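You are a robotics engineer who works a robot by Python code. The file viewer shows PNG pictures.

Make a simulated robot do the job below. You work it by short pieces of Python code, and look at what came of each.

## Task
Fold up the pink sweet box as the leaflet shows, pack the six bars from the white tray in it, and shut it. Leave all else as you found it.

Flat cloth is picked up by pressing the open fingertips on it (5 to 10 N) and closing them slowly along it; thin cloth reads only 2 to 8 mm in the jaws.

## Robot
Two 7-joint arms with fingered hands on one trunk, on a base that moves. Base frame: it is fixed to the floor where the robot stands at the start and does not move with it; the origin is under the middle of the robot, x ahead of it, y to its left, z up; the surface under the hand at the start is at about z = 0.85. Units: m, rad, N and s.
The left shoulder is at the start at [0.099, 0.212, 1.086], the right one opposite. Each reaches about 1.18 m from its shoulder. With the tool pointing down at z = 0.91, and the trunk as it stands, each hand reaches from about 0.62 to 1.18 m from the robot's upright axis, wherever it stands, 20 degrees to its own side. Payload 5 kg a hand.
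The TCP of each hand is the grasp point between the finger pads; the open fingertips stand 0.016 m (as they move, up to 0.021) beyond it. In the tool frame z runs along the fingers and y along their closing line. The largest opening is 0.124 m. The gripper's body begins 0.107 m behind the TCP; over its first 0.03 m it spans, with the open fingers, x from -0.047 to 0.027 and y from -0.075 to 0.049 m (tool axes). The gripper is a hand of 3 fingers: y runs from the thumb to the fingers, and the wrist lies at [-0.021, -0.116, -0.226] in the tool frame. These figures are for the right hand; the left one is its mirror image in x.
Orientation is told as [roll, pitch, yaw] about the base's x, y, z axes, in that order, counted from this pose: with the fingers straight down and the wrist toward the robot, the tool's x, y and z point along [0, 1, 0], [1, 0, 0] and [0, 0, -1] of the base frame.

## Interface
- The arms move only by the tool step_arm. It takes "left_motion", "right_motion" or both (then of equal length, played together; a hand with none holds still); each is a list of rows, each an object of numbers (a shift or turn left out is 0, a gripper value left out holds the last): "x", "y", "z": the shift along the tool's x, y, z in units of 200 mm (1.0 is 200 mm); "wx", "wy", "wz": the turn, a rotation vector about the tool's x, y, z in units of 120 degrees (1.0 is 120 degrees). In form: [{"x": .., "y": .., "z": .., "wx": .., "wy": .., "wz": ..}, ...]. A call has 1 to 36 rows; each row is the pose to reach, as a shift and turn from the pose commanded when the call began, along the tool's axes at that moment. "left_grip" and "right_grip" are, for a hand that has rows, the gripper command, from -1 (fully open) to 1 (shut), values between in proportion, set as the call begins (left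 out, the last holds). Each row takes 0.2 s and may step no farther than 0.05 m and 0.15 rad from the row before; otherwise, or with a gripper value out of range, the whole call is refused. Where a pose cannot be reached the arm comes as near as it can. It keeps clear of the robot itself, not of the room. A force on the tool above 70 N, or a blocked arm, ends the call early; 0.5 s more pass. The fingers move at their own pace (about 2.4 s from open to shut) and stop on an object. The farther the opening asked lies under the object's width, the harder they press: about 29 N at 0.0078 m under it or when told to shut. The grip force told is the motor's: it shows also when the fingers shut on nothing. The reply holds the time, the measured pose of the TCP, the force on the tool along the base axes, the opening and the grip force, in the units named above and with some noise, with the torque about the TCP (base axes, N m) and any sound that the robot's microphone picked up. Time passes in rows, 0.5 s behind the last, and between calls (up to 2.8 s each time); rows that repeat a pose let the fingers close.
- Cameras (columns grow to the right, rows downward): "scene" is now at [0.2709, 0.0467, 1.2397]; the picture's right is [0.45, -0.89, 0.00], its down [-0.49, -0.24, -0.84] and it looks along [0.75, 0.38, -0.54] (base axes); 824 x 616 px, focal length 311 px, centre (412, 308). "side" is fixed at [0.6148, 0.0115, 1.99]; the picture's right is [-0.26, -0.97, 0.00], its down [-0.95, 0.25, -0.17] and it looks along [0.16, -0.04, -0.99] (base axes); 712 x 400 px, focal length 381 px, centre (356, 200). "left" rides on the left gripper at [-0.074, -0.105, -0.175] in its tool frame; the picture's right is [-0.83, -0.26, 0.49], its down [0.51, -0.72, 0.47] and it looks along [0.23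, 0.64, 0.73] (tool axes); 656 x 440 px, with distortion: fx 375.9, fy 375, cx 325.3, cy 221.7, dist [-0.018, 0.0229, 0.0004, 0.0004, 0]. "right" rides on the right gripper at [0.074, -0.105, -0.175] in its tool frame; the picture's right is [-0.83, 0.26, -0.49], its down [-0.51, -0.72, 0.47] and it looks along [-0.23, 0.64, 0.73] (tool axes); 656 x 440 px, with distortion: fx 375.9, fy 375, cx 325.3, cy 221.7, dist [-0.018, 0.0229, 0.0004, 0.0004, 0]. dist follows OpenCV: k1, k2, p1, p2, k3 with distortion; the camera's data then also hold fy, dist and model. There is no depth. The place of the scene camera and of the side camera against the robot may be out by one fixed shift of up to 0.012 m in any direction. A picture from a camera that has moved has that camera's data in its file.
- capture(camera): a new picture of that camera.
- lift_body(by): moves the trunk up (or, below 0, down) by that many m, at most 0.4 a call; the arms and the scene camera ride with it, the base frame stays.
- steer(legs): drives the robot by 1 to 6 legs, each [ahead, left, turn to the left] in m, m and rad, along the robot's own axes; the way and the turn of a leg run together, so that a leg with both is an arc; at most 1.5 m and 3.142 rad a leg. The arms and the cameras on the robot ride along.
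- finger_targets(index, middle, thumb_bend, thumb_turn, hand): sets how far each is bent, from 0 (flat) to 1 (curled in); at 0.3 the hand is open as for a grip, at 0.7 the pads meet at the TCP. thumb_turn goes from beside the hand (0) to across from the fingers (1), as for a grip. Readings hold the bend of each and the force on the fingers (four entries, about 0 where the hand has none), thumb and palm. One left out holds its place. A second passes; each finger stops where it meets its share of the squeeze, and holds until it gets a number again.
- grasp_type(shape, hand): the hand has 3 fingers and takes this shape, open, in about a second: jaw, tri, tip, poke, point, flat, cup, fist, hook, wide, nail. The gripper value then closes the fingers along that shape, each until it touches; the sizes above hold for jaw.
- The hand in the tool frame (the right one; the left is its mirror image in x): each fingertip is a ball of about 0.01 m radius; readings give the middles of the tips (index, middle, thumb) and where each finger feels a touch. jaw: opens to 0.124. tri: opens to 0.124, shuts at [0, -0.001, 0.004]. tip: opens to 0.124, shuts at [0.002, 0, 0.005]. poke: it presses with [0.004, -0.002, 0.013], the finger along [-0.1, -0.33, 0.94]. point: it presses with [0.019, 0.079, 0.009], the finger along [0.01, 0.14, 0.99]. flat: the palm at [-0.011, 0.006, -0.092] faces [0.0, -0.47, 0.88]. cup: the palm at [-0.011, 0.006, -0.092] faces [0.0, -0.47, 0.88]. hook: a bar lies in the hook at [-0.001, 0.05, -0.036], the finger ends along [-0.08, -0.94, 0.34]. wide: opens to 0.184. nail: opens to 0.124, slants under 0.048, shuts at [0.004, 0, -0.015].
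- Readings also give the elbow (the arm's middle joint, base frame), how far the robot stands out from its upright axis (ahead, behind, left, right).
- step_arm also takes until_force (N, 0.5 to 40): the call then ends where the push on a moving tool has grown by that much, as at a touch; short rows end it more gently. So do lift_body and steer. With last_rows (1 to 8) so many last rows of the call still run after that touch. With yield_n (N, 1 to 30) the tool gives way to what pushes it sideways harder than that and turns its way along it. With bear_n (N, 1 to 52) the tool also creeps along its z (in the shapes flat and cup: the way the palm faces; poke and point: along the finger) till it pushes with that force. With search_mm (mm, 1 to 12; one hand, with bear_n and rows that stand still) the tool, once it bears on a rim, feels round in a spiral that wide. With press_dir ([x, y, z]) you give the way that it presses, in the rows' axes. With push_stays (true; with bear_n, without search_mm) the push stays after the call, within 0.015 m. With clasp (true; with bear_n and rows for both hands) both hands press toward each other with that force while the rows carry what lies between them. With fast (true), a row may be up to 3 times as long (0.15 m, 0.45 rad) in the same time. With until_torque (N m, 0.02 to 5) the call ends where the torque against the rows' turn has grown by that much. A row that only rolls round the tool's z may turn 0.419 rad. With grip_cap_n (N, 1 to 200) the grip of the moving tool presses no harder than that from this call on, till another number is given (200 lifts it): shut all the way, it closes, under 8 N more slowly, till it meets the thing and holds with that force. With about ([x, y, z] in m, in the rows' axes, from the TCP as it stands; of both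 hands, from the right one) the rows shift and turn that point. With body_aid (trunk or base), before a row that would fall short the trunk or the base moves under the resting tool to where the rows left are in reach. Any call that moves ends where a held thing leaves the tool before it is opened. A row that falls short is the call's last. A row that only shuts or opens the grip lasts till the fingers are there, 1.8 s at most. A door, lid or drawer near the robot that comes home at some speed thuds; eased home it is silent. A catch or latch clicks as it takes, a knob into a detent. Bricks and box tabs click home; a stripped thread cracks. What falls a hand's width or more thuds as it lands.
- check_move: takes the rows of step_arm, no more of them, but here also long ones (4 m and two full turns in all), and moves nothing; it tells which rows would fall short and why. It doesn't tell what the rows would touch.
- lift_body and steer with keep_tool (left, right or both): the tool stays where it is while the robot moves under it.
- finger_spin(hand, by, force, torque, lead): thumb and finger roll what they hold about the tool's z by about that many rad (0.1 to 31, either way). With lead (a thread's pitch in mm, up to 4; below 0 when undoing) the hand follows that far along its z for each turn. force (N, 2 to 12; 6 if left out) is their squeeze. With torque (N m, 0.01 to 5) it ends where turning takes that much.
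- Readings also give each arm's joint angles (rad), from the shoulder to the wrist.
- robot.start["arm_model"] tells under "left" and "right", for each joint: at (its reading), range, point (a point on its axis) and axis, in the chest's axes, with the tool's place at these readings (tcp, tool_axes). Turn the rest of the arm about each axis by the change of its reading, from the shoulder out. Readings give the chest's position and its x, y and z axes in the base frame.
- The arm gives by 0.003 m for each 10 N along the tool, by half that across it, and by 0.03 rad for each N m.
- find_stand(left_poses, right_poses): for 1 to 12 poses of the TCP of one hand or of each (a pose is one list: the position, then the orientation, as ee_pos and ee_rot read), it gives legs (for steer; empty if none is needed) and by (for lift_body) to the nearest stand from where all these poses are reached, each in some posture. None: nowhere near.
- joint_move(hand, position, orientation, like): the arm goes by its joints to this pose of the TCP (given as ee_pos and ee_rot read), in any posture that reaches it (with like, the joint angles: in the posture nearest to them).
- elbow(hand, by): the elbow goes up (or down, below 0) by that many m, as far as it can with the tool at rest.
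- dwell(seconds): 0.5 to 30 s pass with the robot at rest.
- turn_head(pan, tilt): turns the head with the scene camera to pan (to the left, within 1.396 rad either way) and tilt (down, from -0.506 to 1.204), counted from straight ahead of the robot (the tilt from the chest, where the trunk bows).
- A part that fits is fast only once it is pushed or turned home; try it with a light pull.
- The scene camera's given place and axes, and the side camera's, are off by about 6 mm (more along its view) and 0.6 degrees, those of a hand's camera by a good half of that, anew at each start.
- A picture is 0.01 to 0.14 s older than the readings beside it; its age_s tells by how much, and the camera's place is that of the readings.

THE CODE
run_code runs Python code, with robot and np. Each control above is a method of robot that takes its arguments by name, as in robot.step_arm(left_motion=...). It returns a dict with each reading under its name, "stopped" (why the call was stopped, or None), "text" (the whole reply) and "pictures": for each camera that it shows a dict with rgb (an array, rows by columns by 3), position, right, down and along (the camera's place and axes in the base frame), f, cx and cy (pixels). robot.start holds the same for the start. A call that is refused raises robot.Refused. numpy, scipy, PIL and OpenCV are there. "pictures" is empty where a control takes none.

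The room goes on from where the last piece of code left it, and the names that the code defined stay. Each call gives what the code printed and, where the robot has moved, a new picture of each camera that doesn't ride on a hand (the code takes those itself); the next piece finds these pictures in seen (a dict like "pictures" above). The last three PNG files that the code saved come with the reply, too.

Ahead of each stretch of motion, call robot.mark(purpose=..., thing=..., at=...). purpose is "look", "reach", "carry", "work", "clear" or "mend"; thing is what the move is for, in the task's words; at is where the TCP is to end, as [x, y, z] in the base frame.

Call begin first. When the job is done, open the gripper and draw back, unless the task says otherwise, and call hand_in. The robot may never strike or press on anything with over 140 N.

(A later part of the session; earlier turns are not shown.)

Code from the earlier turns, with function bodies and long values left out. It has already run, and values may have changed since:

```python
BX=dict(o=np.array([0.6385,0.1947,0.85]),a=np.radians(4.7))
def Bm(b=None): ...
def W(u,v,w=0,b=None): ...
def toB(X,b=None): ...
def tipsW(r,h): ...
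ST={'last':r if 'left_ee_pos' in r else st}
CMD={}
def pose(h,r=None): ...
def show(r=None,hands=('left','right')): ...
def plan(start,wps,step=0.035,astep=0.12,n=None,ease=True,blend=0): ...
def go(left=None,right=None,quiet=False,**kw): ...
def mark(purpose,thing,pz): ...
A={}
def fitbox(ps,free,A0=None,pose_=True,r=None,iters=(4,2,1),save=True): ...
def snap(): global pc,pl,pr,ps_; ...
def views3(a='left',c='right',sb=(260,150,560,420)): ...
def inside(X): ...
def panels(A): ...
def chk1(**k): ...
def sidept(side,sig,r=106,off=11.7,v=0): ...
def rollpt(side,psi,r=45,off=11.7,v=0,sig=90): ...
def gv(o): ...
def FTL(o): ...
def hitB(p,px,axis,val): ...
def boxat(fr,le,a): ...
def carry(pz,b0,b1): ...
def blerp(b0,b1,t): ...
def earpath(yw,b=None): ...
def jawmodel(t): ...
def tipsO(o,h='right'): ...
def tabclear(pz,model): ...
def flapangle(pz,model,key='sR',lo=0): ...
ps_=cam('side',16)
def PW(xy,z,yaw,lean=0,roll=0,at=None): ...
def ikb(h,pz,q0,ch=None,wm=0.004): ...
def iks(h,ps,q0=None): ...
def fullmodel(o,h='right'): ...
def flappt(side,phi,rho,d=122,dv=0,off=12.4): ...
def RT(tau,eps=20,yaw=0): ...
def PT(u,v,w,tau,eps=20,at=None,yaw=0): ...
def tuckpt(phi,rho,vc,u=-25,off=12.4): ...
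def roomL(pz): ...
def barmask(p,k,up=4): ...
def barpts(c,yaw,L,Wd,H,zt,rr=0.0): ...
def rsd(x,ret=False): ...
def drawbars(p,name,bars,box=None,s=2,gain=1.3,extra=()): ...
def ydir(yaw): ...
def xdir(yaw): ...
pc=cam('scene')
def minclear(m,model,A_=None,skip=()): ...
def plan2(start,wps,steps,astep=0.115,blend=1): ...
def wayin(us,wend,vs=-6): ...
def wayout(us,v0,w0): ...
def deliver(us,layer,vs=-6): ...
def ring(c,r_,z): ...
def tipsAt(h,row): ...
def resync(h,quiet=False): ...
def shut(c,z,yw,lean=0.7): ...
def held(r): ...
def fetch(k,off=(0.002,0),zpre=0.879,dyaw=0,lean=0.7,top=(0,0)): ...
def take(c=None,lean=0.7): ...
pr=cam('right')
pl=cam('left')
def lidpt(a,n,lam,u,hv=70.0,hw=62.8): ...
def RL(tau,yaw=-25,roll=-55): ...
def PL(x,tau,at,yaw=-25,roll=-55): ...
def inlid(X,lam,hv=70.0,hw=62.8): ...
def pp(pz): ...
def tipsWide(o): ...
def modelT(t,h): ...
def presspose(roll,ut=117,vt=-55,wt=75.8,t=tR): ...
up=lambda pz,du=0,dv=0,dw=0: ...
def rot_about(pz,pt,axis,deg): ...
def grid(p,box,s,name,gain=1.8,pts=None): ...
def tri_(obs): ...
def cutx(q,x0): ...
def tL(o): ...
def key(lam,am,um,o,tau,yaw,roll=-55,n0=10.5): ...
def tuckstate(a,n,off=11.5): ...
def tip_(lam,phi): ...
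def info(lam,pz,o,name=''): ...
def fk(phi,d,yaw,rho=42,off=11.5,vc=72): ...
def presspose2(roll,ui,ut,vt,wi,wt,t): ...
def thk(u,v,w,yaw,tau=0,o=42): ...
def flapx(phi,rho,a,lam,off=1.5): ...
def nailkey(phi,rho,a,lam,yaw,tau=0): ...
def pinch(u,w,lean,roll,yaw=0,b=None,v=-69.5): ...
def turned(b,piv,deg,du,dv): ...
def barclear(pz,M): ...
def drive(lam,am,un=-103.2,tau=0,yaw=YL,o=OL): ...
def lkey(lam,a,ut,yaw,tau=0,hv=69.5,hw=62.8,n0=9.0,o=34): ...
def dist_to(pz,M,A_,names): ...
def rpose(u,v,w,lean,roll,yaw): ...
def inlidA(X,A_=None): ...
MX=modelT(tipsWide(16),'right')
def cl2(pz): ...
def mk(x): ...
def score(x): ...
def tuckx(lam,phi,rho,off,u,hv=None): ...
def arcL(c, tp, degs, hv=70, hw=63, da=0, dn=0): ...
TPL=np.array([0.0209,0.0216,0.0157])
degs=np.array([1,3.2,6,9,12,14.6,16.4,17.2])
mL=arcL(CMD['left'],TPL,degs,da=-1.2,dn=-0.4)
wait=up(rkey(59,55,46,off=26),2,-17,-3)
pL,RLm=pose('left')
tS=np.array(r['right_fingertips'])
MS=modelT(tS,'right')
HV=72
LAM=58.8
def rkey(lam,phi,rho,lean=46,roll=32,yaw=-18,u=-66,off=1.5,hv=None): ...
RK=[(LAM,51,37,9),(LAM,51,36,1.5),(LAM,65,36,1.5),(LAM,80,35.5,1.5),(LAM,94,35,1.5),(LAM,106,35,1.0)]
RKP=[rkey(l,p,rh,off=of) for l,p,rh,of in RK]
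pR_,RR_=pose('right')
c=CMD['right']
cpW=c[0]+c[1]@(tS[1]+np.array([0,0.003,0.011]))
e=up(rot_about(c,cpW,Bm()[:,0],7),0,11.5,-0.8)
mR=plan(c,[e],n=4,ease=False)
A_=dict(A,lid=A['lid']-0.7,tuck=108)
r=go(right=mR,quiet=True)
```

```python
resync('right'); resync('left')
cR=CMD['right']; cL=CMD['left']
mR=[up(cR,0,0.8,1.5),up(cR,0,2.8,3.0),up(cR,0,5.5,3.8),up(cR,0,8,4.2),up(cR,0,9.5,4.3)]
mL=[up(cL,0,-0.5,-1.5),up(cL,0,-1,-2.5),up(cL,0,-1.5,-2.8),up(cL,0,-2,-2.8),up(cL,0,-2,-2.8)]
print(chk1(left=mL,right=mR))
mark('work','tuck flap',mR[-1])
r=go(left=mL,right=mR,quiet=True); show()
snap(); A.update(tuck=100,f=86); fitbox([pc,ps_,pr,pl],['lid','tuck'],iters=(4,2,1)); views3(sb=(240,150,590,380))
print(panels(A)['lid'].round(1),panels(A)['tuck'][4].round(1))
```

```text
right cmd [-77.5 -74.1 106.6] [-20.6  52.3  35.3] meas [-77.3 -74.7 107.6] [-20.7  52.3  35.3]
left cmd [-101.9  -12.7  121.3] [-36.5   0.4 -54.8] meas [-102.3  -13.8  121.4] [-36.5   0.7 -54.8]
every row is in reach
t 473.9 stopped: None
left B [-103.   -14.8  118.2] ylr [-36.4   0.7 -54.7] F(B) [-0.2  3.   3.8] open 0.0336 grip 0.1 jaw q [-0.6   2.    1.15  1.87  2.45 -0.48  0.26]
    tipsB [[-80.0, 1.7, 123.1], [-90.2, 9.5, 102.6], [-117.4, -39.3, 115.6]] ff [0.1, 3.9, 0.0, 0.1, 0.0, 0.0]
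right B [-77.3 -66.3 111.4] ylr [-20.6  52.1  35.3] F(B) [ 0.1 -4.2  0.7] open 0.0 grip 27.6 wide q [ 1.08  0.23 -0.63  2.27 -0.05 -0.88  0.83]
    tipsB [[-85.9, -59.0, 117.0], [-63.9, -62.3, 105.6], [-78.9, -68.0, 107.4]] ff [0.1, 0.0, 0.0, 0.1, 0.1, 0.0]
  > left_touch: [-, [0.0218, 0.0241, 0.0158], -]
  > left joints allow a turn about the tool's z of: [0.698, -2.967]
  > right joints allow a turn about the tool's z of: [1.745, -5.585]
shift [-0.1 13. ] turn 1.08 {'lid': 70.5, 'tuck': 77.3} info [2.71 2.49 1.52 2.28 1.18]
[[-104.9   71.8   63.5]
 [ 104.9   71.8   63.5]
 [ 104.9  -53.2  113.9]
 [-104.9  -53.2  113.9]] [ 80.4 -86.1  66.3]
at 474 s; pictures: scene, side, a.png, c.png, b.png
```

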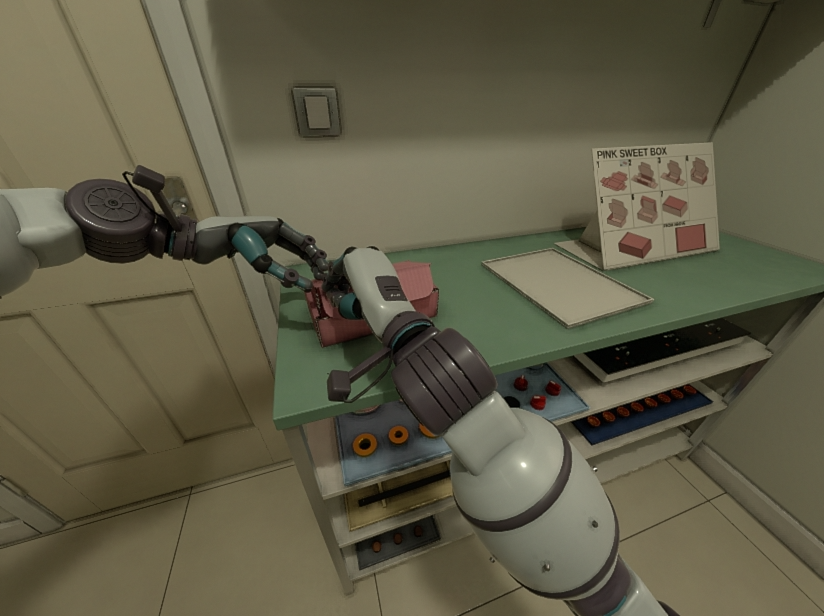

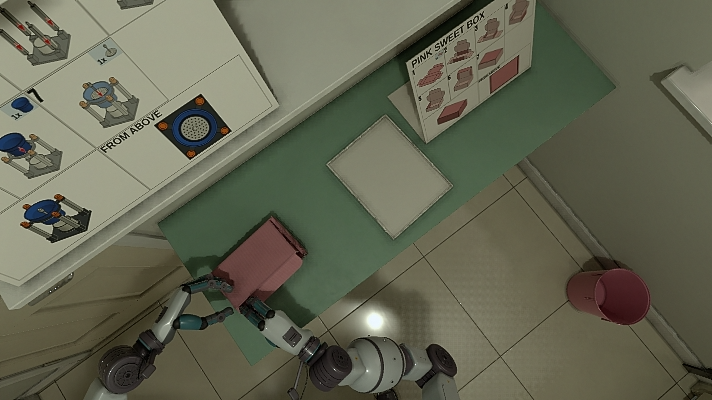

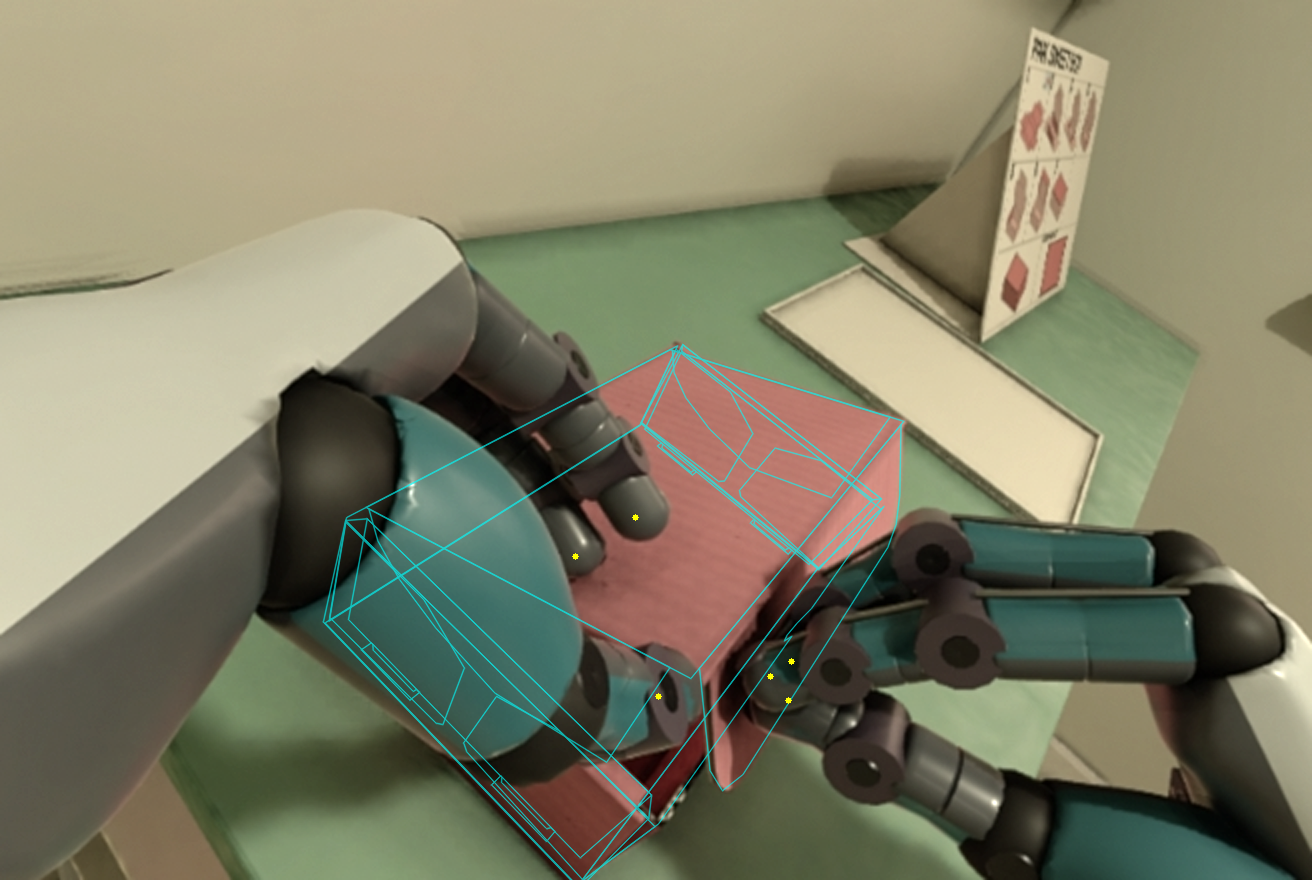

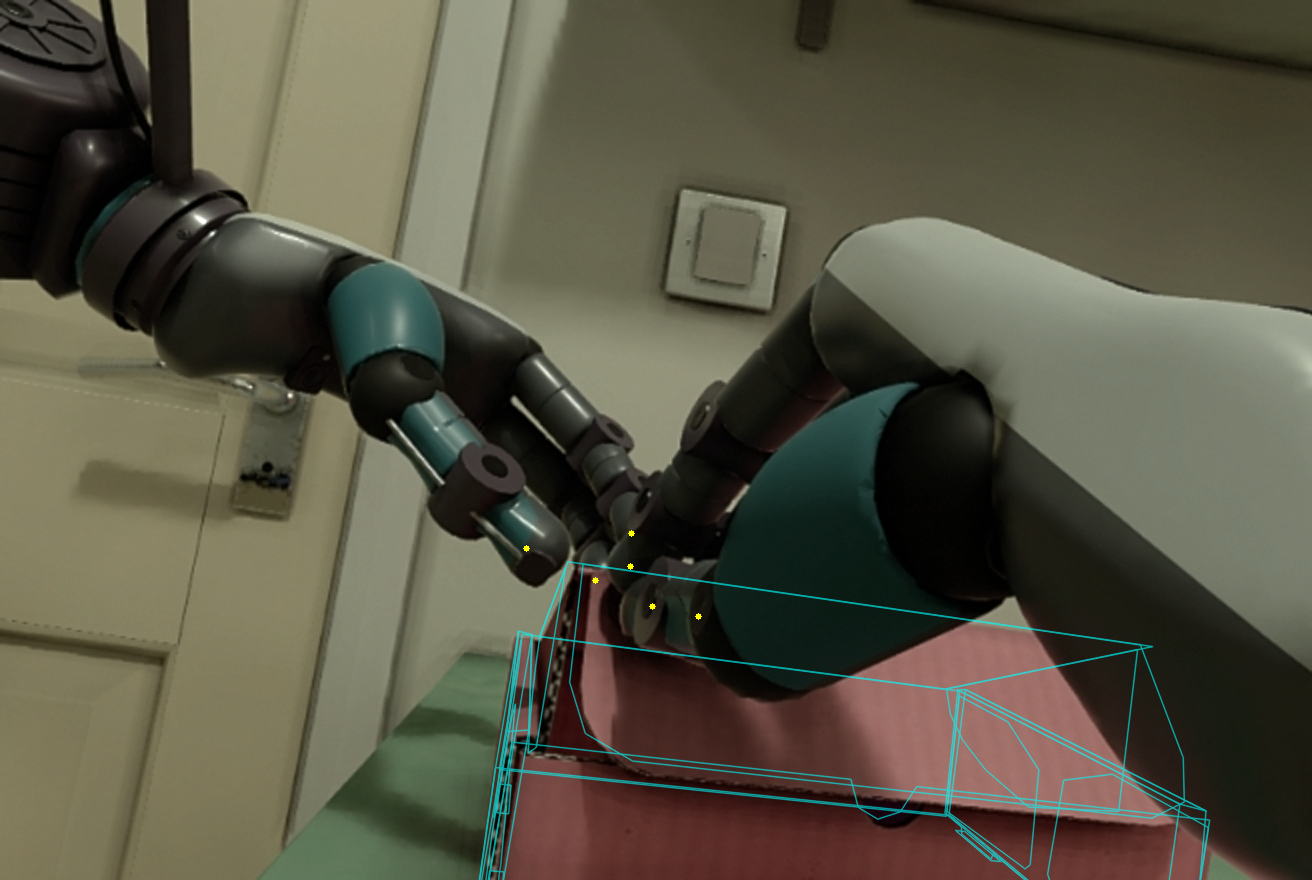

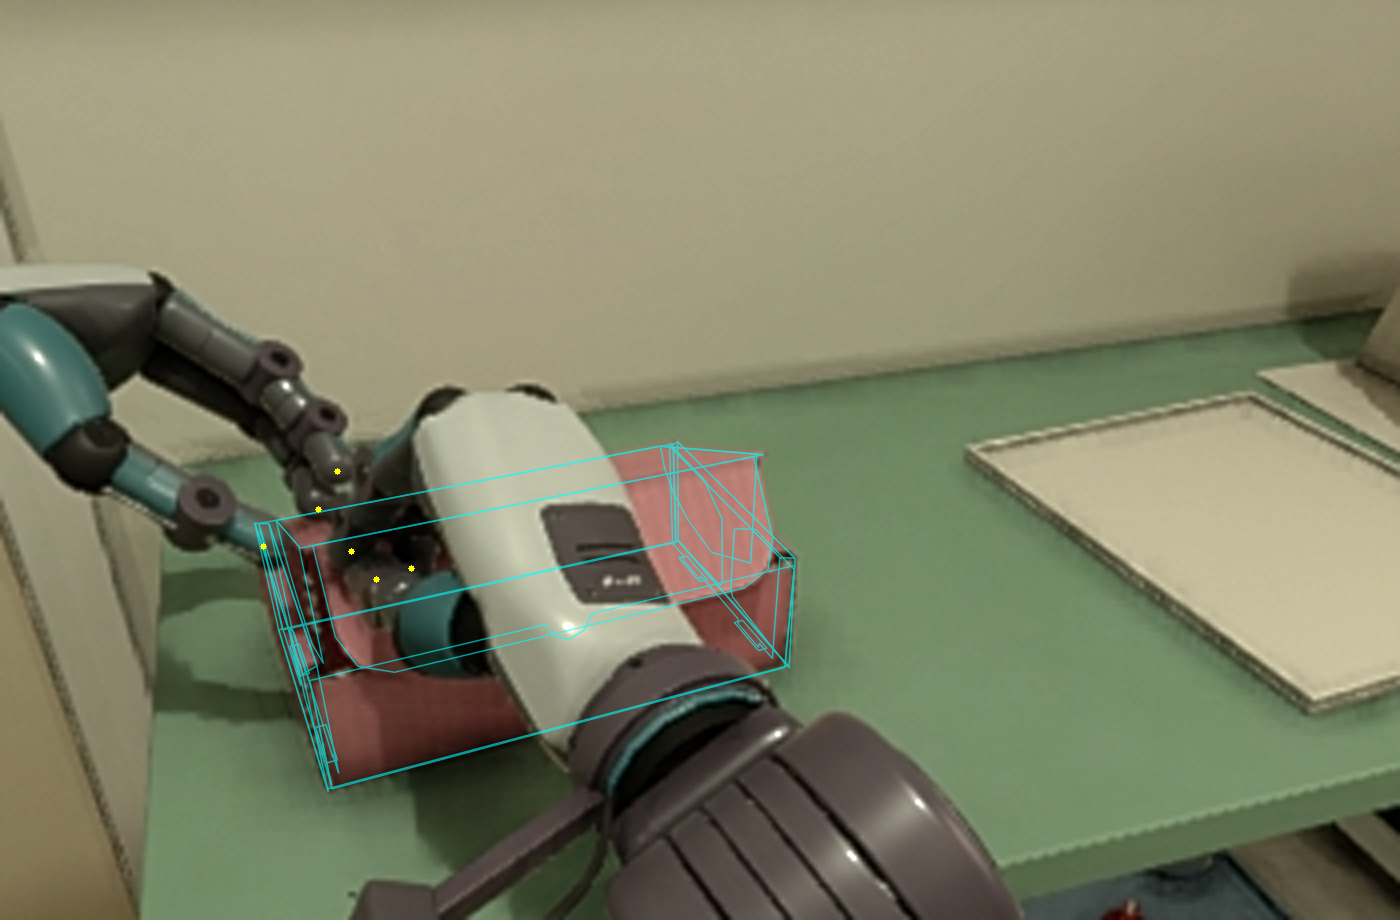

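```python
resync('right'); resync('left')
print(BX,[np.round(inside(W(u,v,0))).tolist() for u,v in ((-119,-71),(-119,71))])
OL2=72; t2=tL(OL2); ML2=fullmodel(OL2,'left')
def tkey(lam,a,u,tau,yaw,n0=12,o=OL2,hv=72):
    R=RL(tau,yaw); return W(*lidpt(a,n0,lam,u,hv,63.3))-R@tL(o)[2],R
for tau in (-28,-33,-38):
    pz=tkey(59,74,-84,tau,-14); print(tau,pp(pz),toB(pz[0]+t2@pz[1].T).round(0).tolist(),round(roomL(pz)[0]),{k:dist_to(pz,{k:ML2[k]},dict(A,lid=61.5),('b','lid','sL','pL')) for k in('idx','mid','th','palm')},chk1(left=plan(CMD['left'],[pz],step=0.04,astep=0.14,ease=False)))
```

```text
right cmd [-79.1 -76.1 111. ] [-21.7  52.3  35.4] meas [-78.7 -77.8 111.4] [-21.7  52.1  35.3]
left cmd [-102.4  -25.8  118.6] [-37.6   0.4 -54.8] meas [-103.5  -25.8  118.2] [-37.5   0.7 -54.7]
{'o': array([0.682, 0.277, 0.854]), 'a': np.float64(0.4939409692349553)} [[128.0, 70.0], [270.0, 55.0]]
-28 ([-75.8, 56.8, 91.9], [-15.8, -27.1, -62.3]) [[-56.0, 96.0, 76.0], [-71.0, 90.0, 57.0], [-84.0, 15.0, 112.0]] 146 {'idx': (16.3, 'idx', 'b'), 'mid': (7.2, 'mid', 'b'), 'th': (-0.5, 'th', 'lid'), 'palm': (57.9, 'palm', 'pL')} every row is in reach
-33 ([-75.8, 54.9, 88.4], [-16.6, -31.9, -63.9]) [[-56.0, 92.0, 69.0], [-71.0, 85.0, 51.0], [-84.0, 15.0, 112.0]] 146 {'idx': (10.6, 'idx', 'b'), 'mid': (2.3, 'mid', 'b'), 'th': (-0.6, 'th', 'lid'), 'palm': (52.7, 'palm', 'sL')} every row is in reach
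-38 ([-75.8, 52.7, 84.9], [-17.6, -36.7, -65.7]) [[-56.0, 88.0, 62.0], [-71.0, 79.0, 45.0], [-84.0, 15.0, 112.0]] 143 {'idx': (6.0, 'idx', 'b'), 'mid': (-3.1, 'mid', 'b'), 'th': (-0.6, 'th', 'lid'), 'palm': (48.0, 'palm', 'pL')} every row is in reach
at 474 s; pictures: scene, side
```

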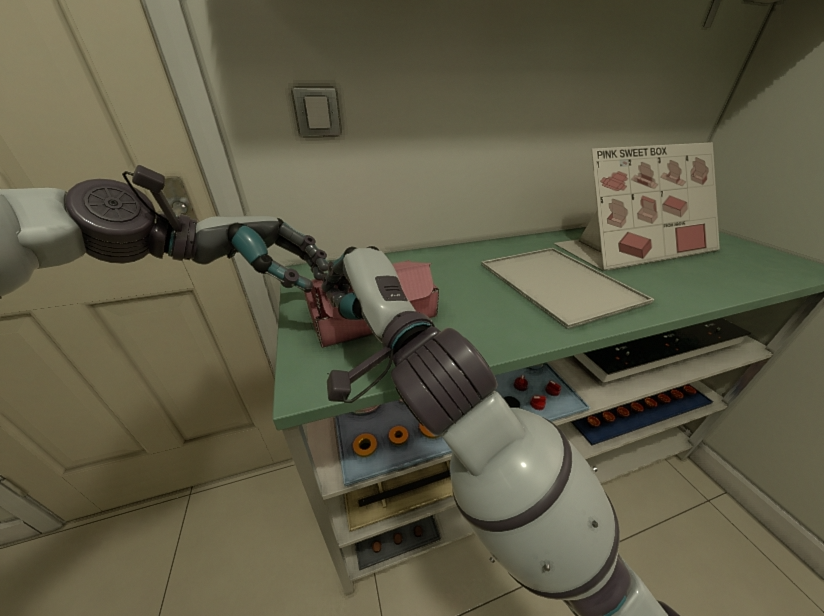

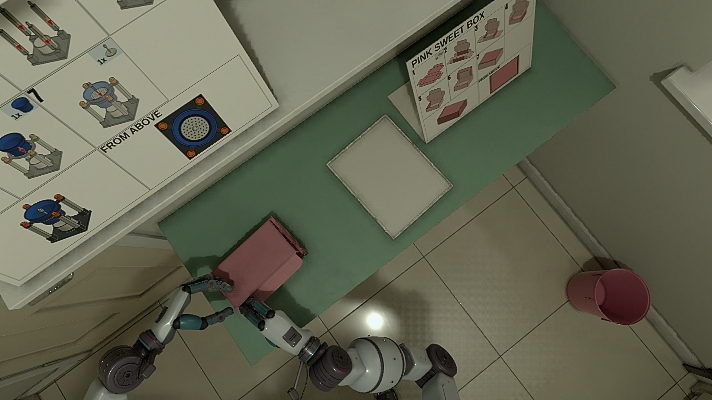

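```python
cL=CMD['left']; cR=CMD['right']
LK=[up(tkey(55,118,-124,-6,-34,n0=-2,o=56),0,0,0),tkey(40,104,-121,-20,-28,n0=10),tkey(37,90,-108,-29,-20,n0=15),tkey(37,83,-86,-35,-14,n0=14)]
mL=[cL]+plan2(cL,LK,[0.014,0.018,0.018,0.014],astep=0.10)
waitR=rpose(-78,-140,128,46,32,-18)
mR=plan2(cR,[up(cR,0,-18,2),waitR],[0.016,0.02])
for i,pz in enumerate(mL):
    o=min(OL2,34+10.4*(i+1)); X=pz[0]+tL(o)@pz[1].T
    lam_m=max([l for l in range(20,75) if min(inlid(X[k],l,72,63.3)[2] if inlid(X[k],l,72,63.3)[1]>0 else 99 for k in (0,1))<12],default=0)
    print(i,pp(pz),toB(X).round(0).tolist(),'lid held at',lam_m,'thumb n@38',inlid(X[2],38,72,63.3).round(0),round(roomL(pz)[0]))
print([pp(x)[0] for x in mR]); print(chk1(left=mL,right=mR))
```

```text
0 ([-102.4, -25.8, 118.6], [-37.6, 0.4, -54.8]) [[-76.0, -6.0, 123.0], [-88.0, 3.0, 103.0], [-120.0, -54.0, 116.0]] lid held at 68 thumb n@38 [-120.  119.  -67.] 214
1 ([-103.0, -17.2, 121.0], [-36.9, -0.7, -55.6]) [[-74.0, 7.0, 125.0], [-86.0, 16.0, 105.0], [-123.0, -50.0, 119.0]] lid held at 63 thumb n@38 [-123.  119.  -62.] 207
2 ([-103.9, -5.6, 124.2], [-35.5, -2.8, -57.0]) [[-72.0, 24.0, 127.0], [-84.0, 31.0, 107.0], [-127.0, -43.0, 124.0]] lid held at 55 thumb n@38 [-127.  119.  -53.] 197
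3 ([-104.4, 8.2, 127.7], [-34.3, -4.8, -58.3]) [[-71.0, 41.0, 128.0], [-84.0, 47.0, 108.0], [-128.0, -33.0, 129.0]] lid held at 42 thumb n@38 [-128.  117.  -42.] 184
4 ([-103.8, 23.7, 131.0], [-32.5, -9.1, -60.6]) [[-72.0, 58.0, 129.0], [-85.0, 62.0, 108.0], [-126.0, -18.0, 136.0]] lid held at 27 thumb n@38 [-126.  113.  -26.] 169
5 ([-102.7, 39.8, 133.8], [-30.8, -13.7, -62.8]) [[-72.0, 75.0, 128.0], [-85.0, 76.0, 107.0], [-123.0, -2.0, 143.0]] lid held at 0 thumb n@38 [-123.  108.   -9.] 153
6 ([-100.9, 53.4, 134.0], [-29.0, -18.3, -64.8]) [[-72.0, 89.0, 125.0], [-85.0, 88.0, 104.0], [-120.0, 12.0, 147.0]] lid held at 0 thumb n@38 [-120.  103.    4.] 140
7 ([-98.2, 62.8, 130.1], [-25.9, -22.6, -65.4]) [[-72.0, 99.0, 118.0], [-85.0, 96.0, 98.0], [-114.0, 22.0, 147.0]] lid held at 0 thumb n@38 [-114.   97.   12.] 134
8 ([-93.1, 68.9, 124.0], [-22.6, -27.0, -65.7]) [[-69.0, 106.0, 108.0], [-83.0, 101.0, 89.0], [-106.0, 28.0, 144.0]] lid held at 0 thumb n@38 [-106.   91.   15.] 129
9 ([-85.2, 71.7, 118.0], [-19.0, -31.4, -65.1]) [[-64.0, 108.0, 99.0], [-78.0, 101.0, 80.0], [-95.0, 32.0, 141.0]] lid held at 0 thumb n@38 [-95.  86.  16.] 128
10 ([-77.8, 72.6, 113.3], [-16.9, -33.8, -64.6]) [[-58.0, 109.0, 93.0], [-73.0, 101.0, 75.0], [-86.0, 33.0, 138.0]] lid held at 0 thumb n@38 [-86.  83.  15.] 128
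[[-79.1, -85.3, 112.2], [-79.0, -98.6, 115.0], [-78.6, -114.5, 119.7], [-78.3, -129.1, 124.4], [-78.0, -140.0, 128.0]]
every row is in reach
at 474 s; pictures: scene, side
```

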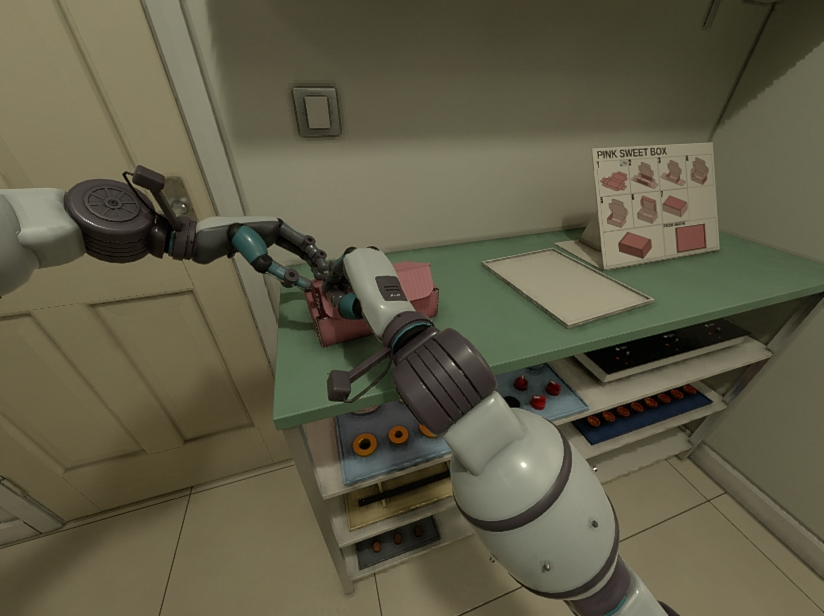

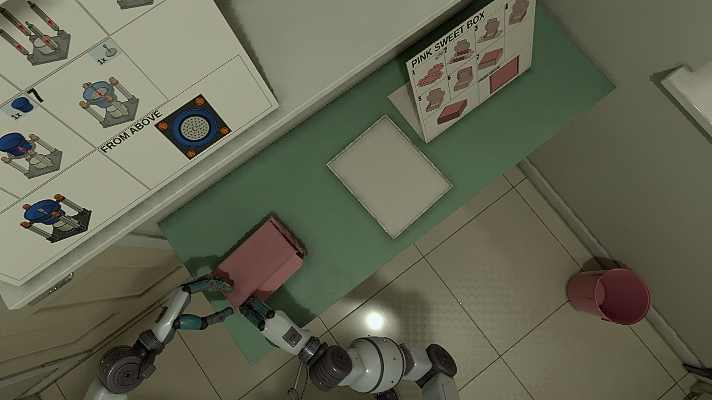

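```python
mL=[cL,up(cL,0,0,0.5),up(cL,0,1,1)]+plan2(up(cL,0,1,1),LK,[0.012,0.018,0.018,0.014],astep=0.10)
print(chk1(left=mL,right=mR))
mark('mend','lid',mL[-1])
r=go(left=mL,right=mR,left_grip=1-2*OL2/124,quiet=True); show()
snap(); A.update(tuck=55,lid=46,f=87); fitbox([pc,ps_,pr,pl],['lid','tuck'],iters=(6,3,1)); fitbox([pc,ps_,pr,pl],['lid','tuck','b'],iters=(2,1)); views3(sb=(240,150,590,380))
print(panels(A)['lid'].round(1)); print([inlidA(x) for x in tipsW(r,'left')])
```

```text
every row is in reach
t 477.5 stopped: None
left B [-78.5  73.2 112.8] ylr [-17.1 -33.9 -64.6] F(B) [-0.3 -0.3  0.1] open 0.0727 grip 0.1 jaw q [-0.51  2.19  0.98  1.61  2.51 -0.62  0.94]
    tipsB [[-58.4, 109.4, 91.7], [-71.6, 101.5, 72.9], [-86.5, 34.1, 137.1]] ff [0.0, 0.1, 0.0, 0.1, 0.1, 0.0]
right B [ -78.3 -140.7  127.9] ylr [-17.9  46.   31.8] F(B) [-0.6  0.6  0.7] open 0.0 grip 27.9 wide q [ 1.12  0.28 -0.61  2.43  0.08 -1.14  0.83]
    tipsB [[-86.9, -132.9, 132.6], [-65.2, -136.1, 121.4], [-79.9, -142.9, 124.1]] ff [0.0, 0.0, 0.1, 0.0, 0.1, 0.1]
  > left joints allow a turn about the tool's z of: [0.873, -1.745]
  > right joints allow a turn about the tool's z of: [1.396, -1.222]
shift [0.3 0.3] turn 0.87 {'lid': 46.2, 'tuck': 50.0} info [2.73 2.35 1.17 3.99 0.83]
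shift [0.1 1.3] turn 0.18 {'lid': 42.8, 'tuck': 51.7, 'b': 90.5} info [2.73 2.4  1.3  4.05 0.86 4.92]
[[-104.9   68.5   63.5]
 [ 104.9   68.5   63.5]
 [ 104.9  -24.1  161.5]
 [-104.9  -24.1  161.5]]
[array([-56.8,  -7.2,  48.6]), array([-70.1, -15.6,  30.1]), array([-86.2,  77.2,  25.4])]
at 478 s; pictures: scene, side, a.png, c.png, b.png
```

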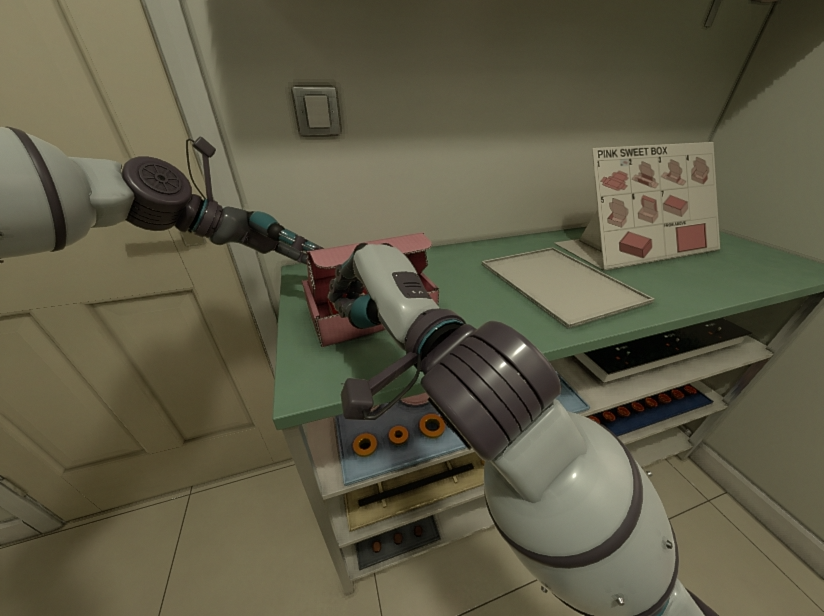

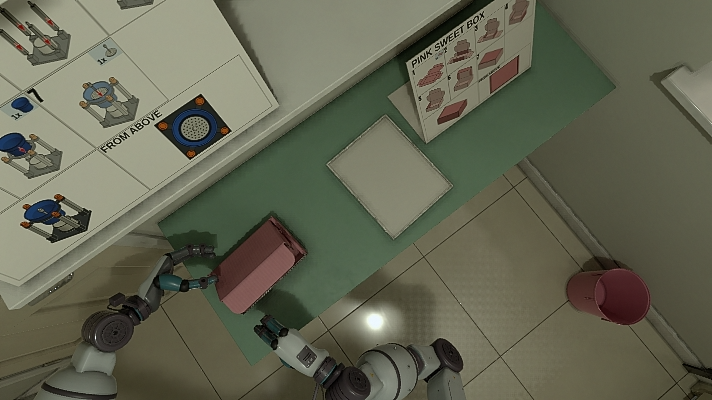

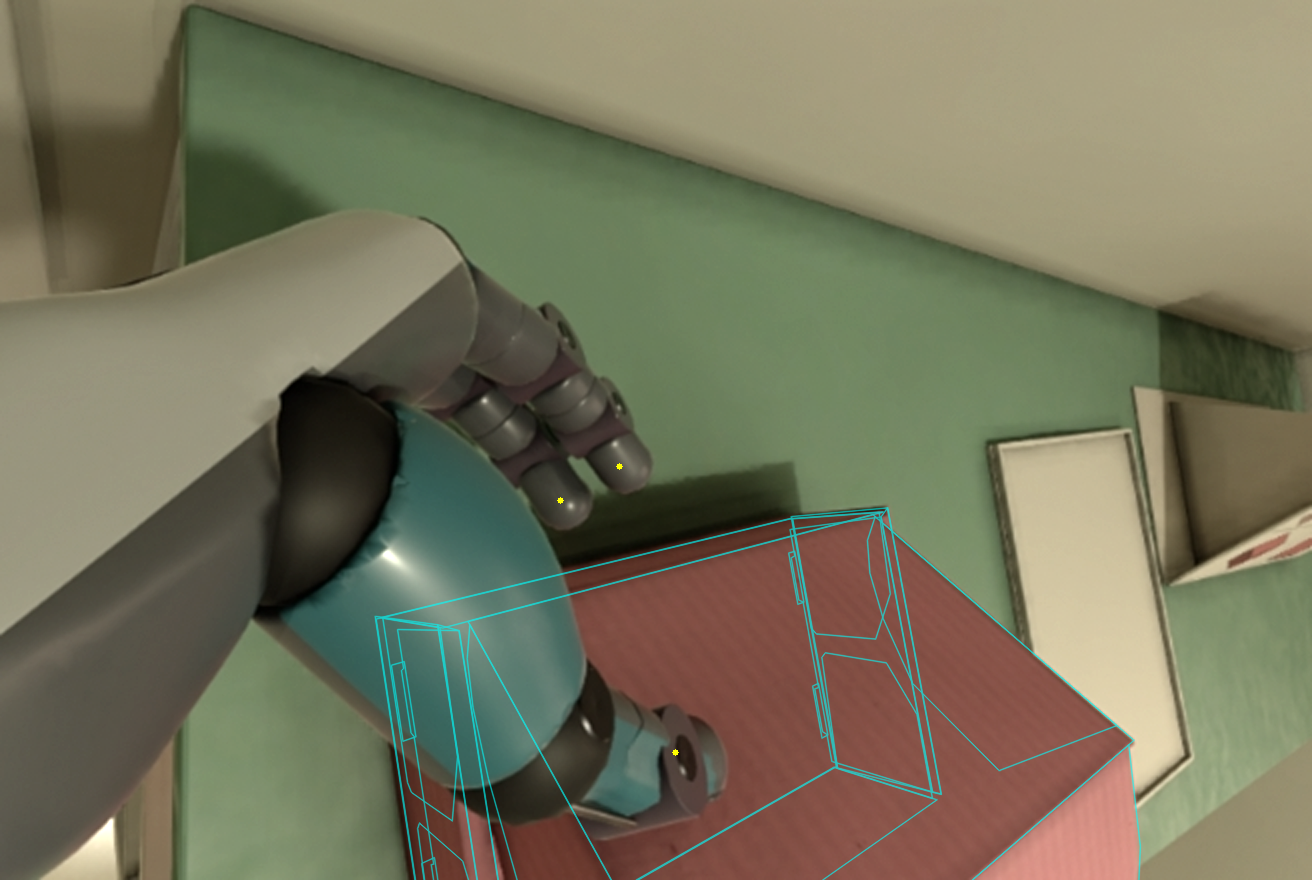

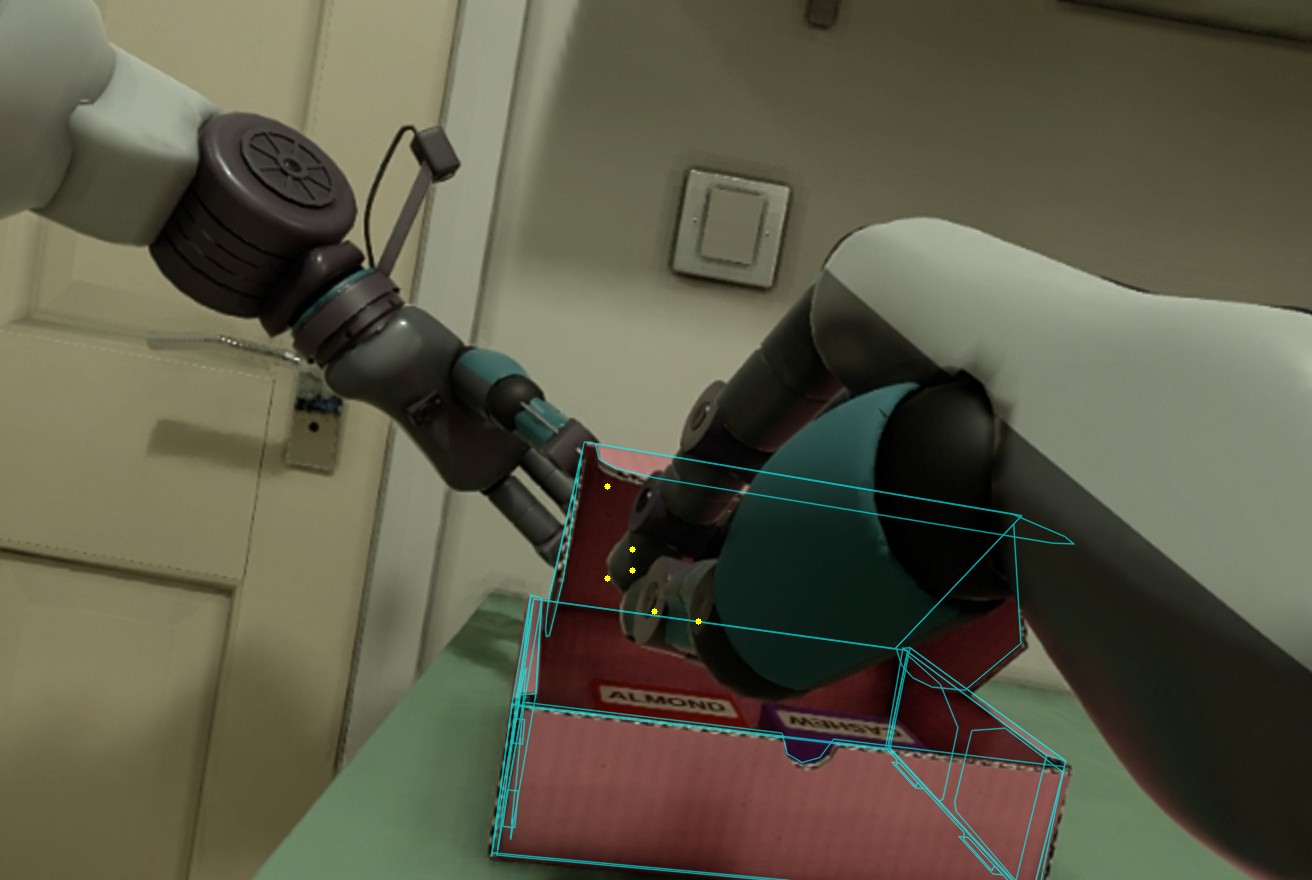

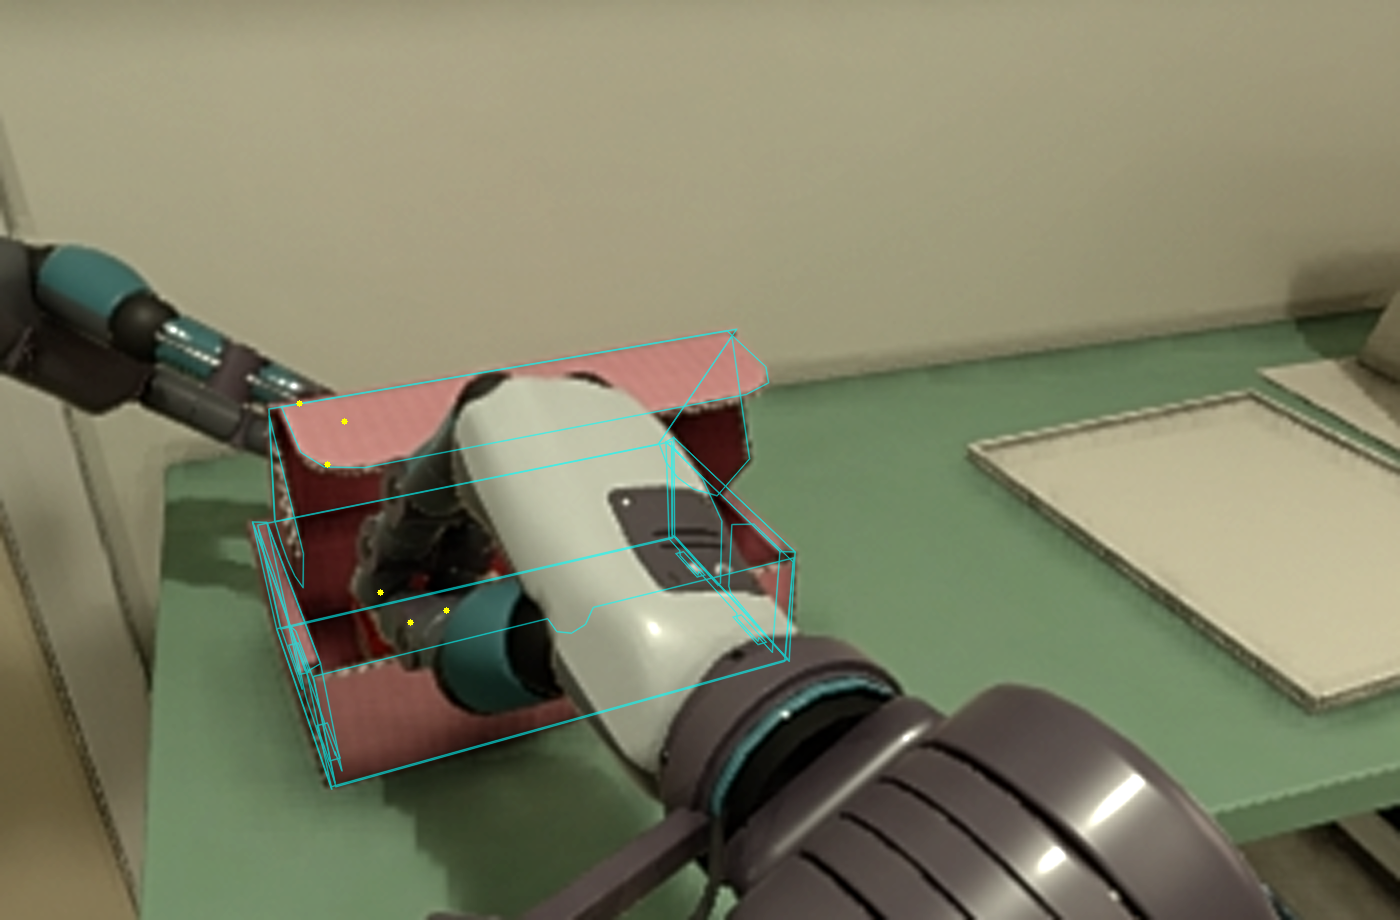

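```python
import inspect
print(A); print(BX)
print('HV',HV)
snap()
views3()
```

```text
{'f': 87, 'dR': 93, 'b': np.float64(90.54754050819166), 'lid': np.float64(42.833287062955215), 'ebR': 90, 'ebL': 90, 'dL': 90, 'efL': 90, 'sL': 90, 'iL': 180, 'efR': 90, 'sR': 90, 'iR': 180, 'tuck': np.float64(51.7107929510583), 'pitch': 0, 'bank': 0}
{'o': array([0.684, 0.278, 0.854]), 'a': np.float64(0.5122172121843568)}
HV 72
at 478 s; pictures: a.png, c.png, b.png
```

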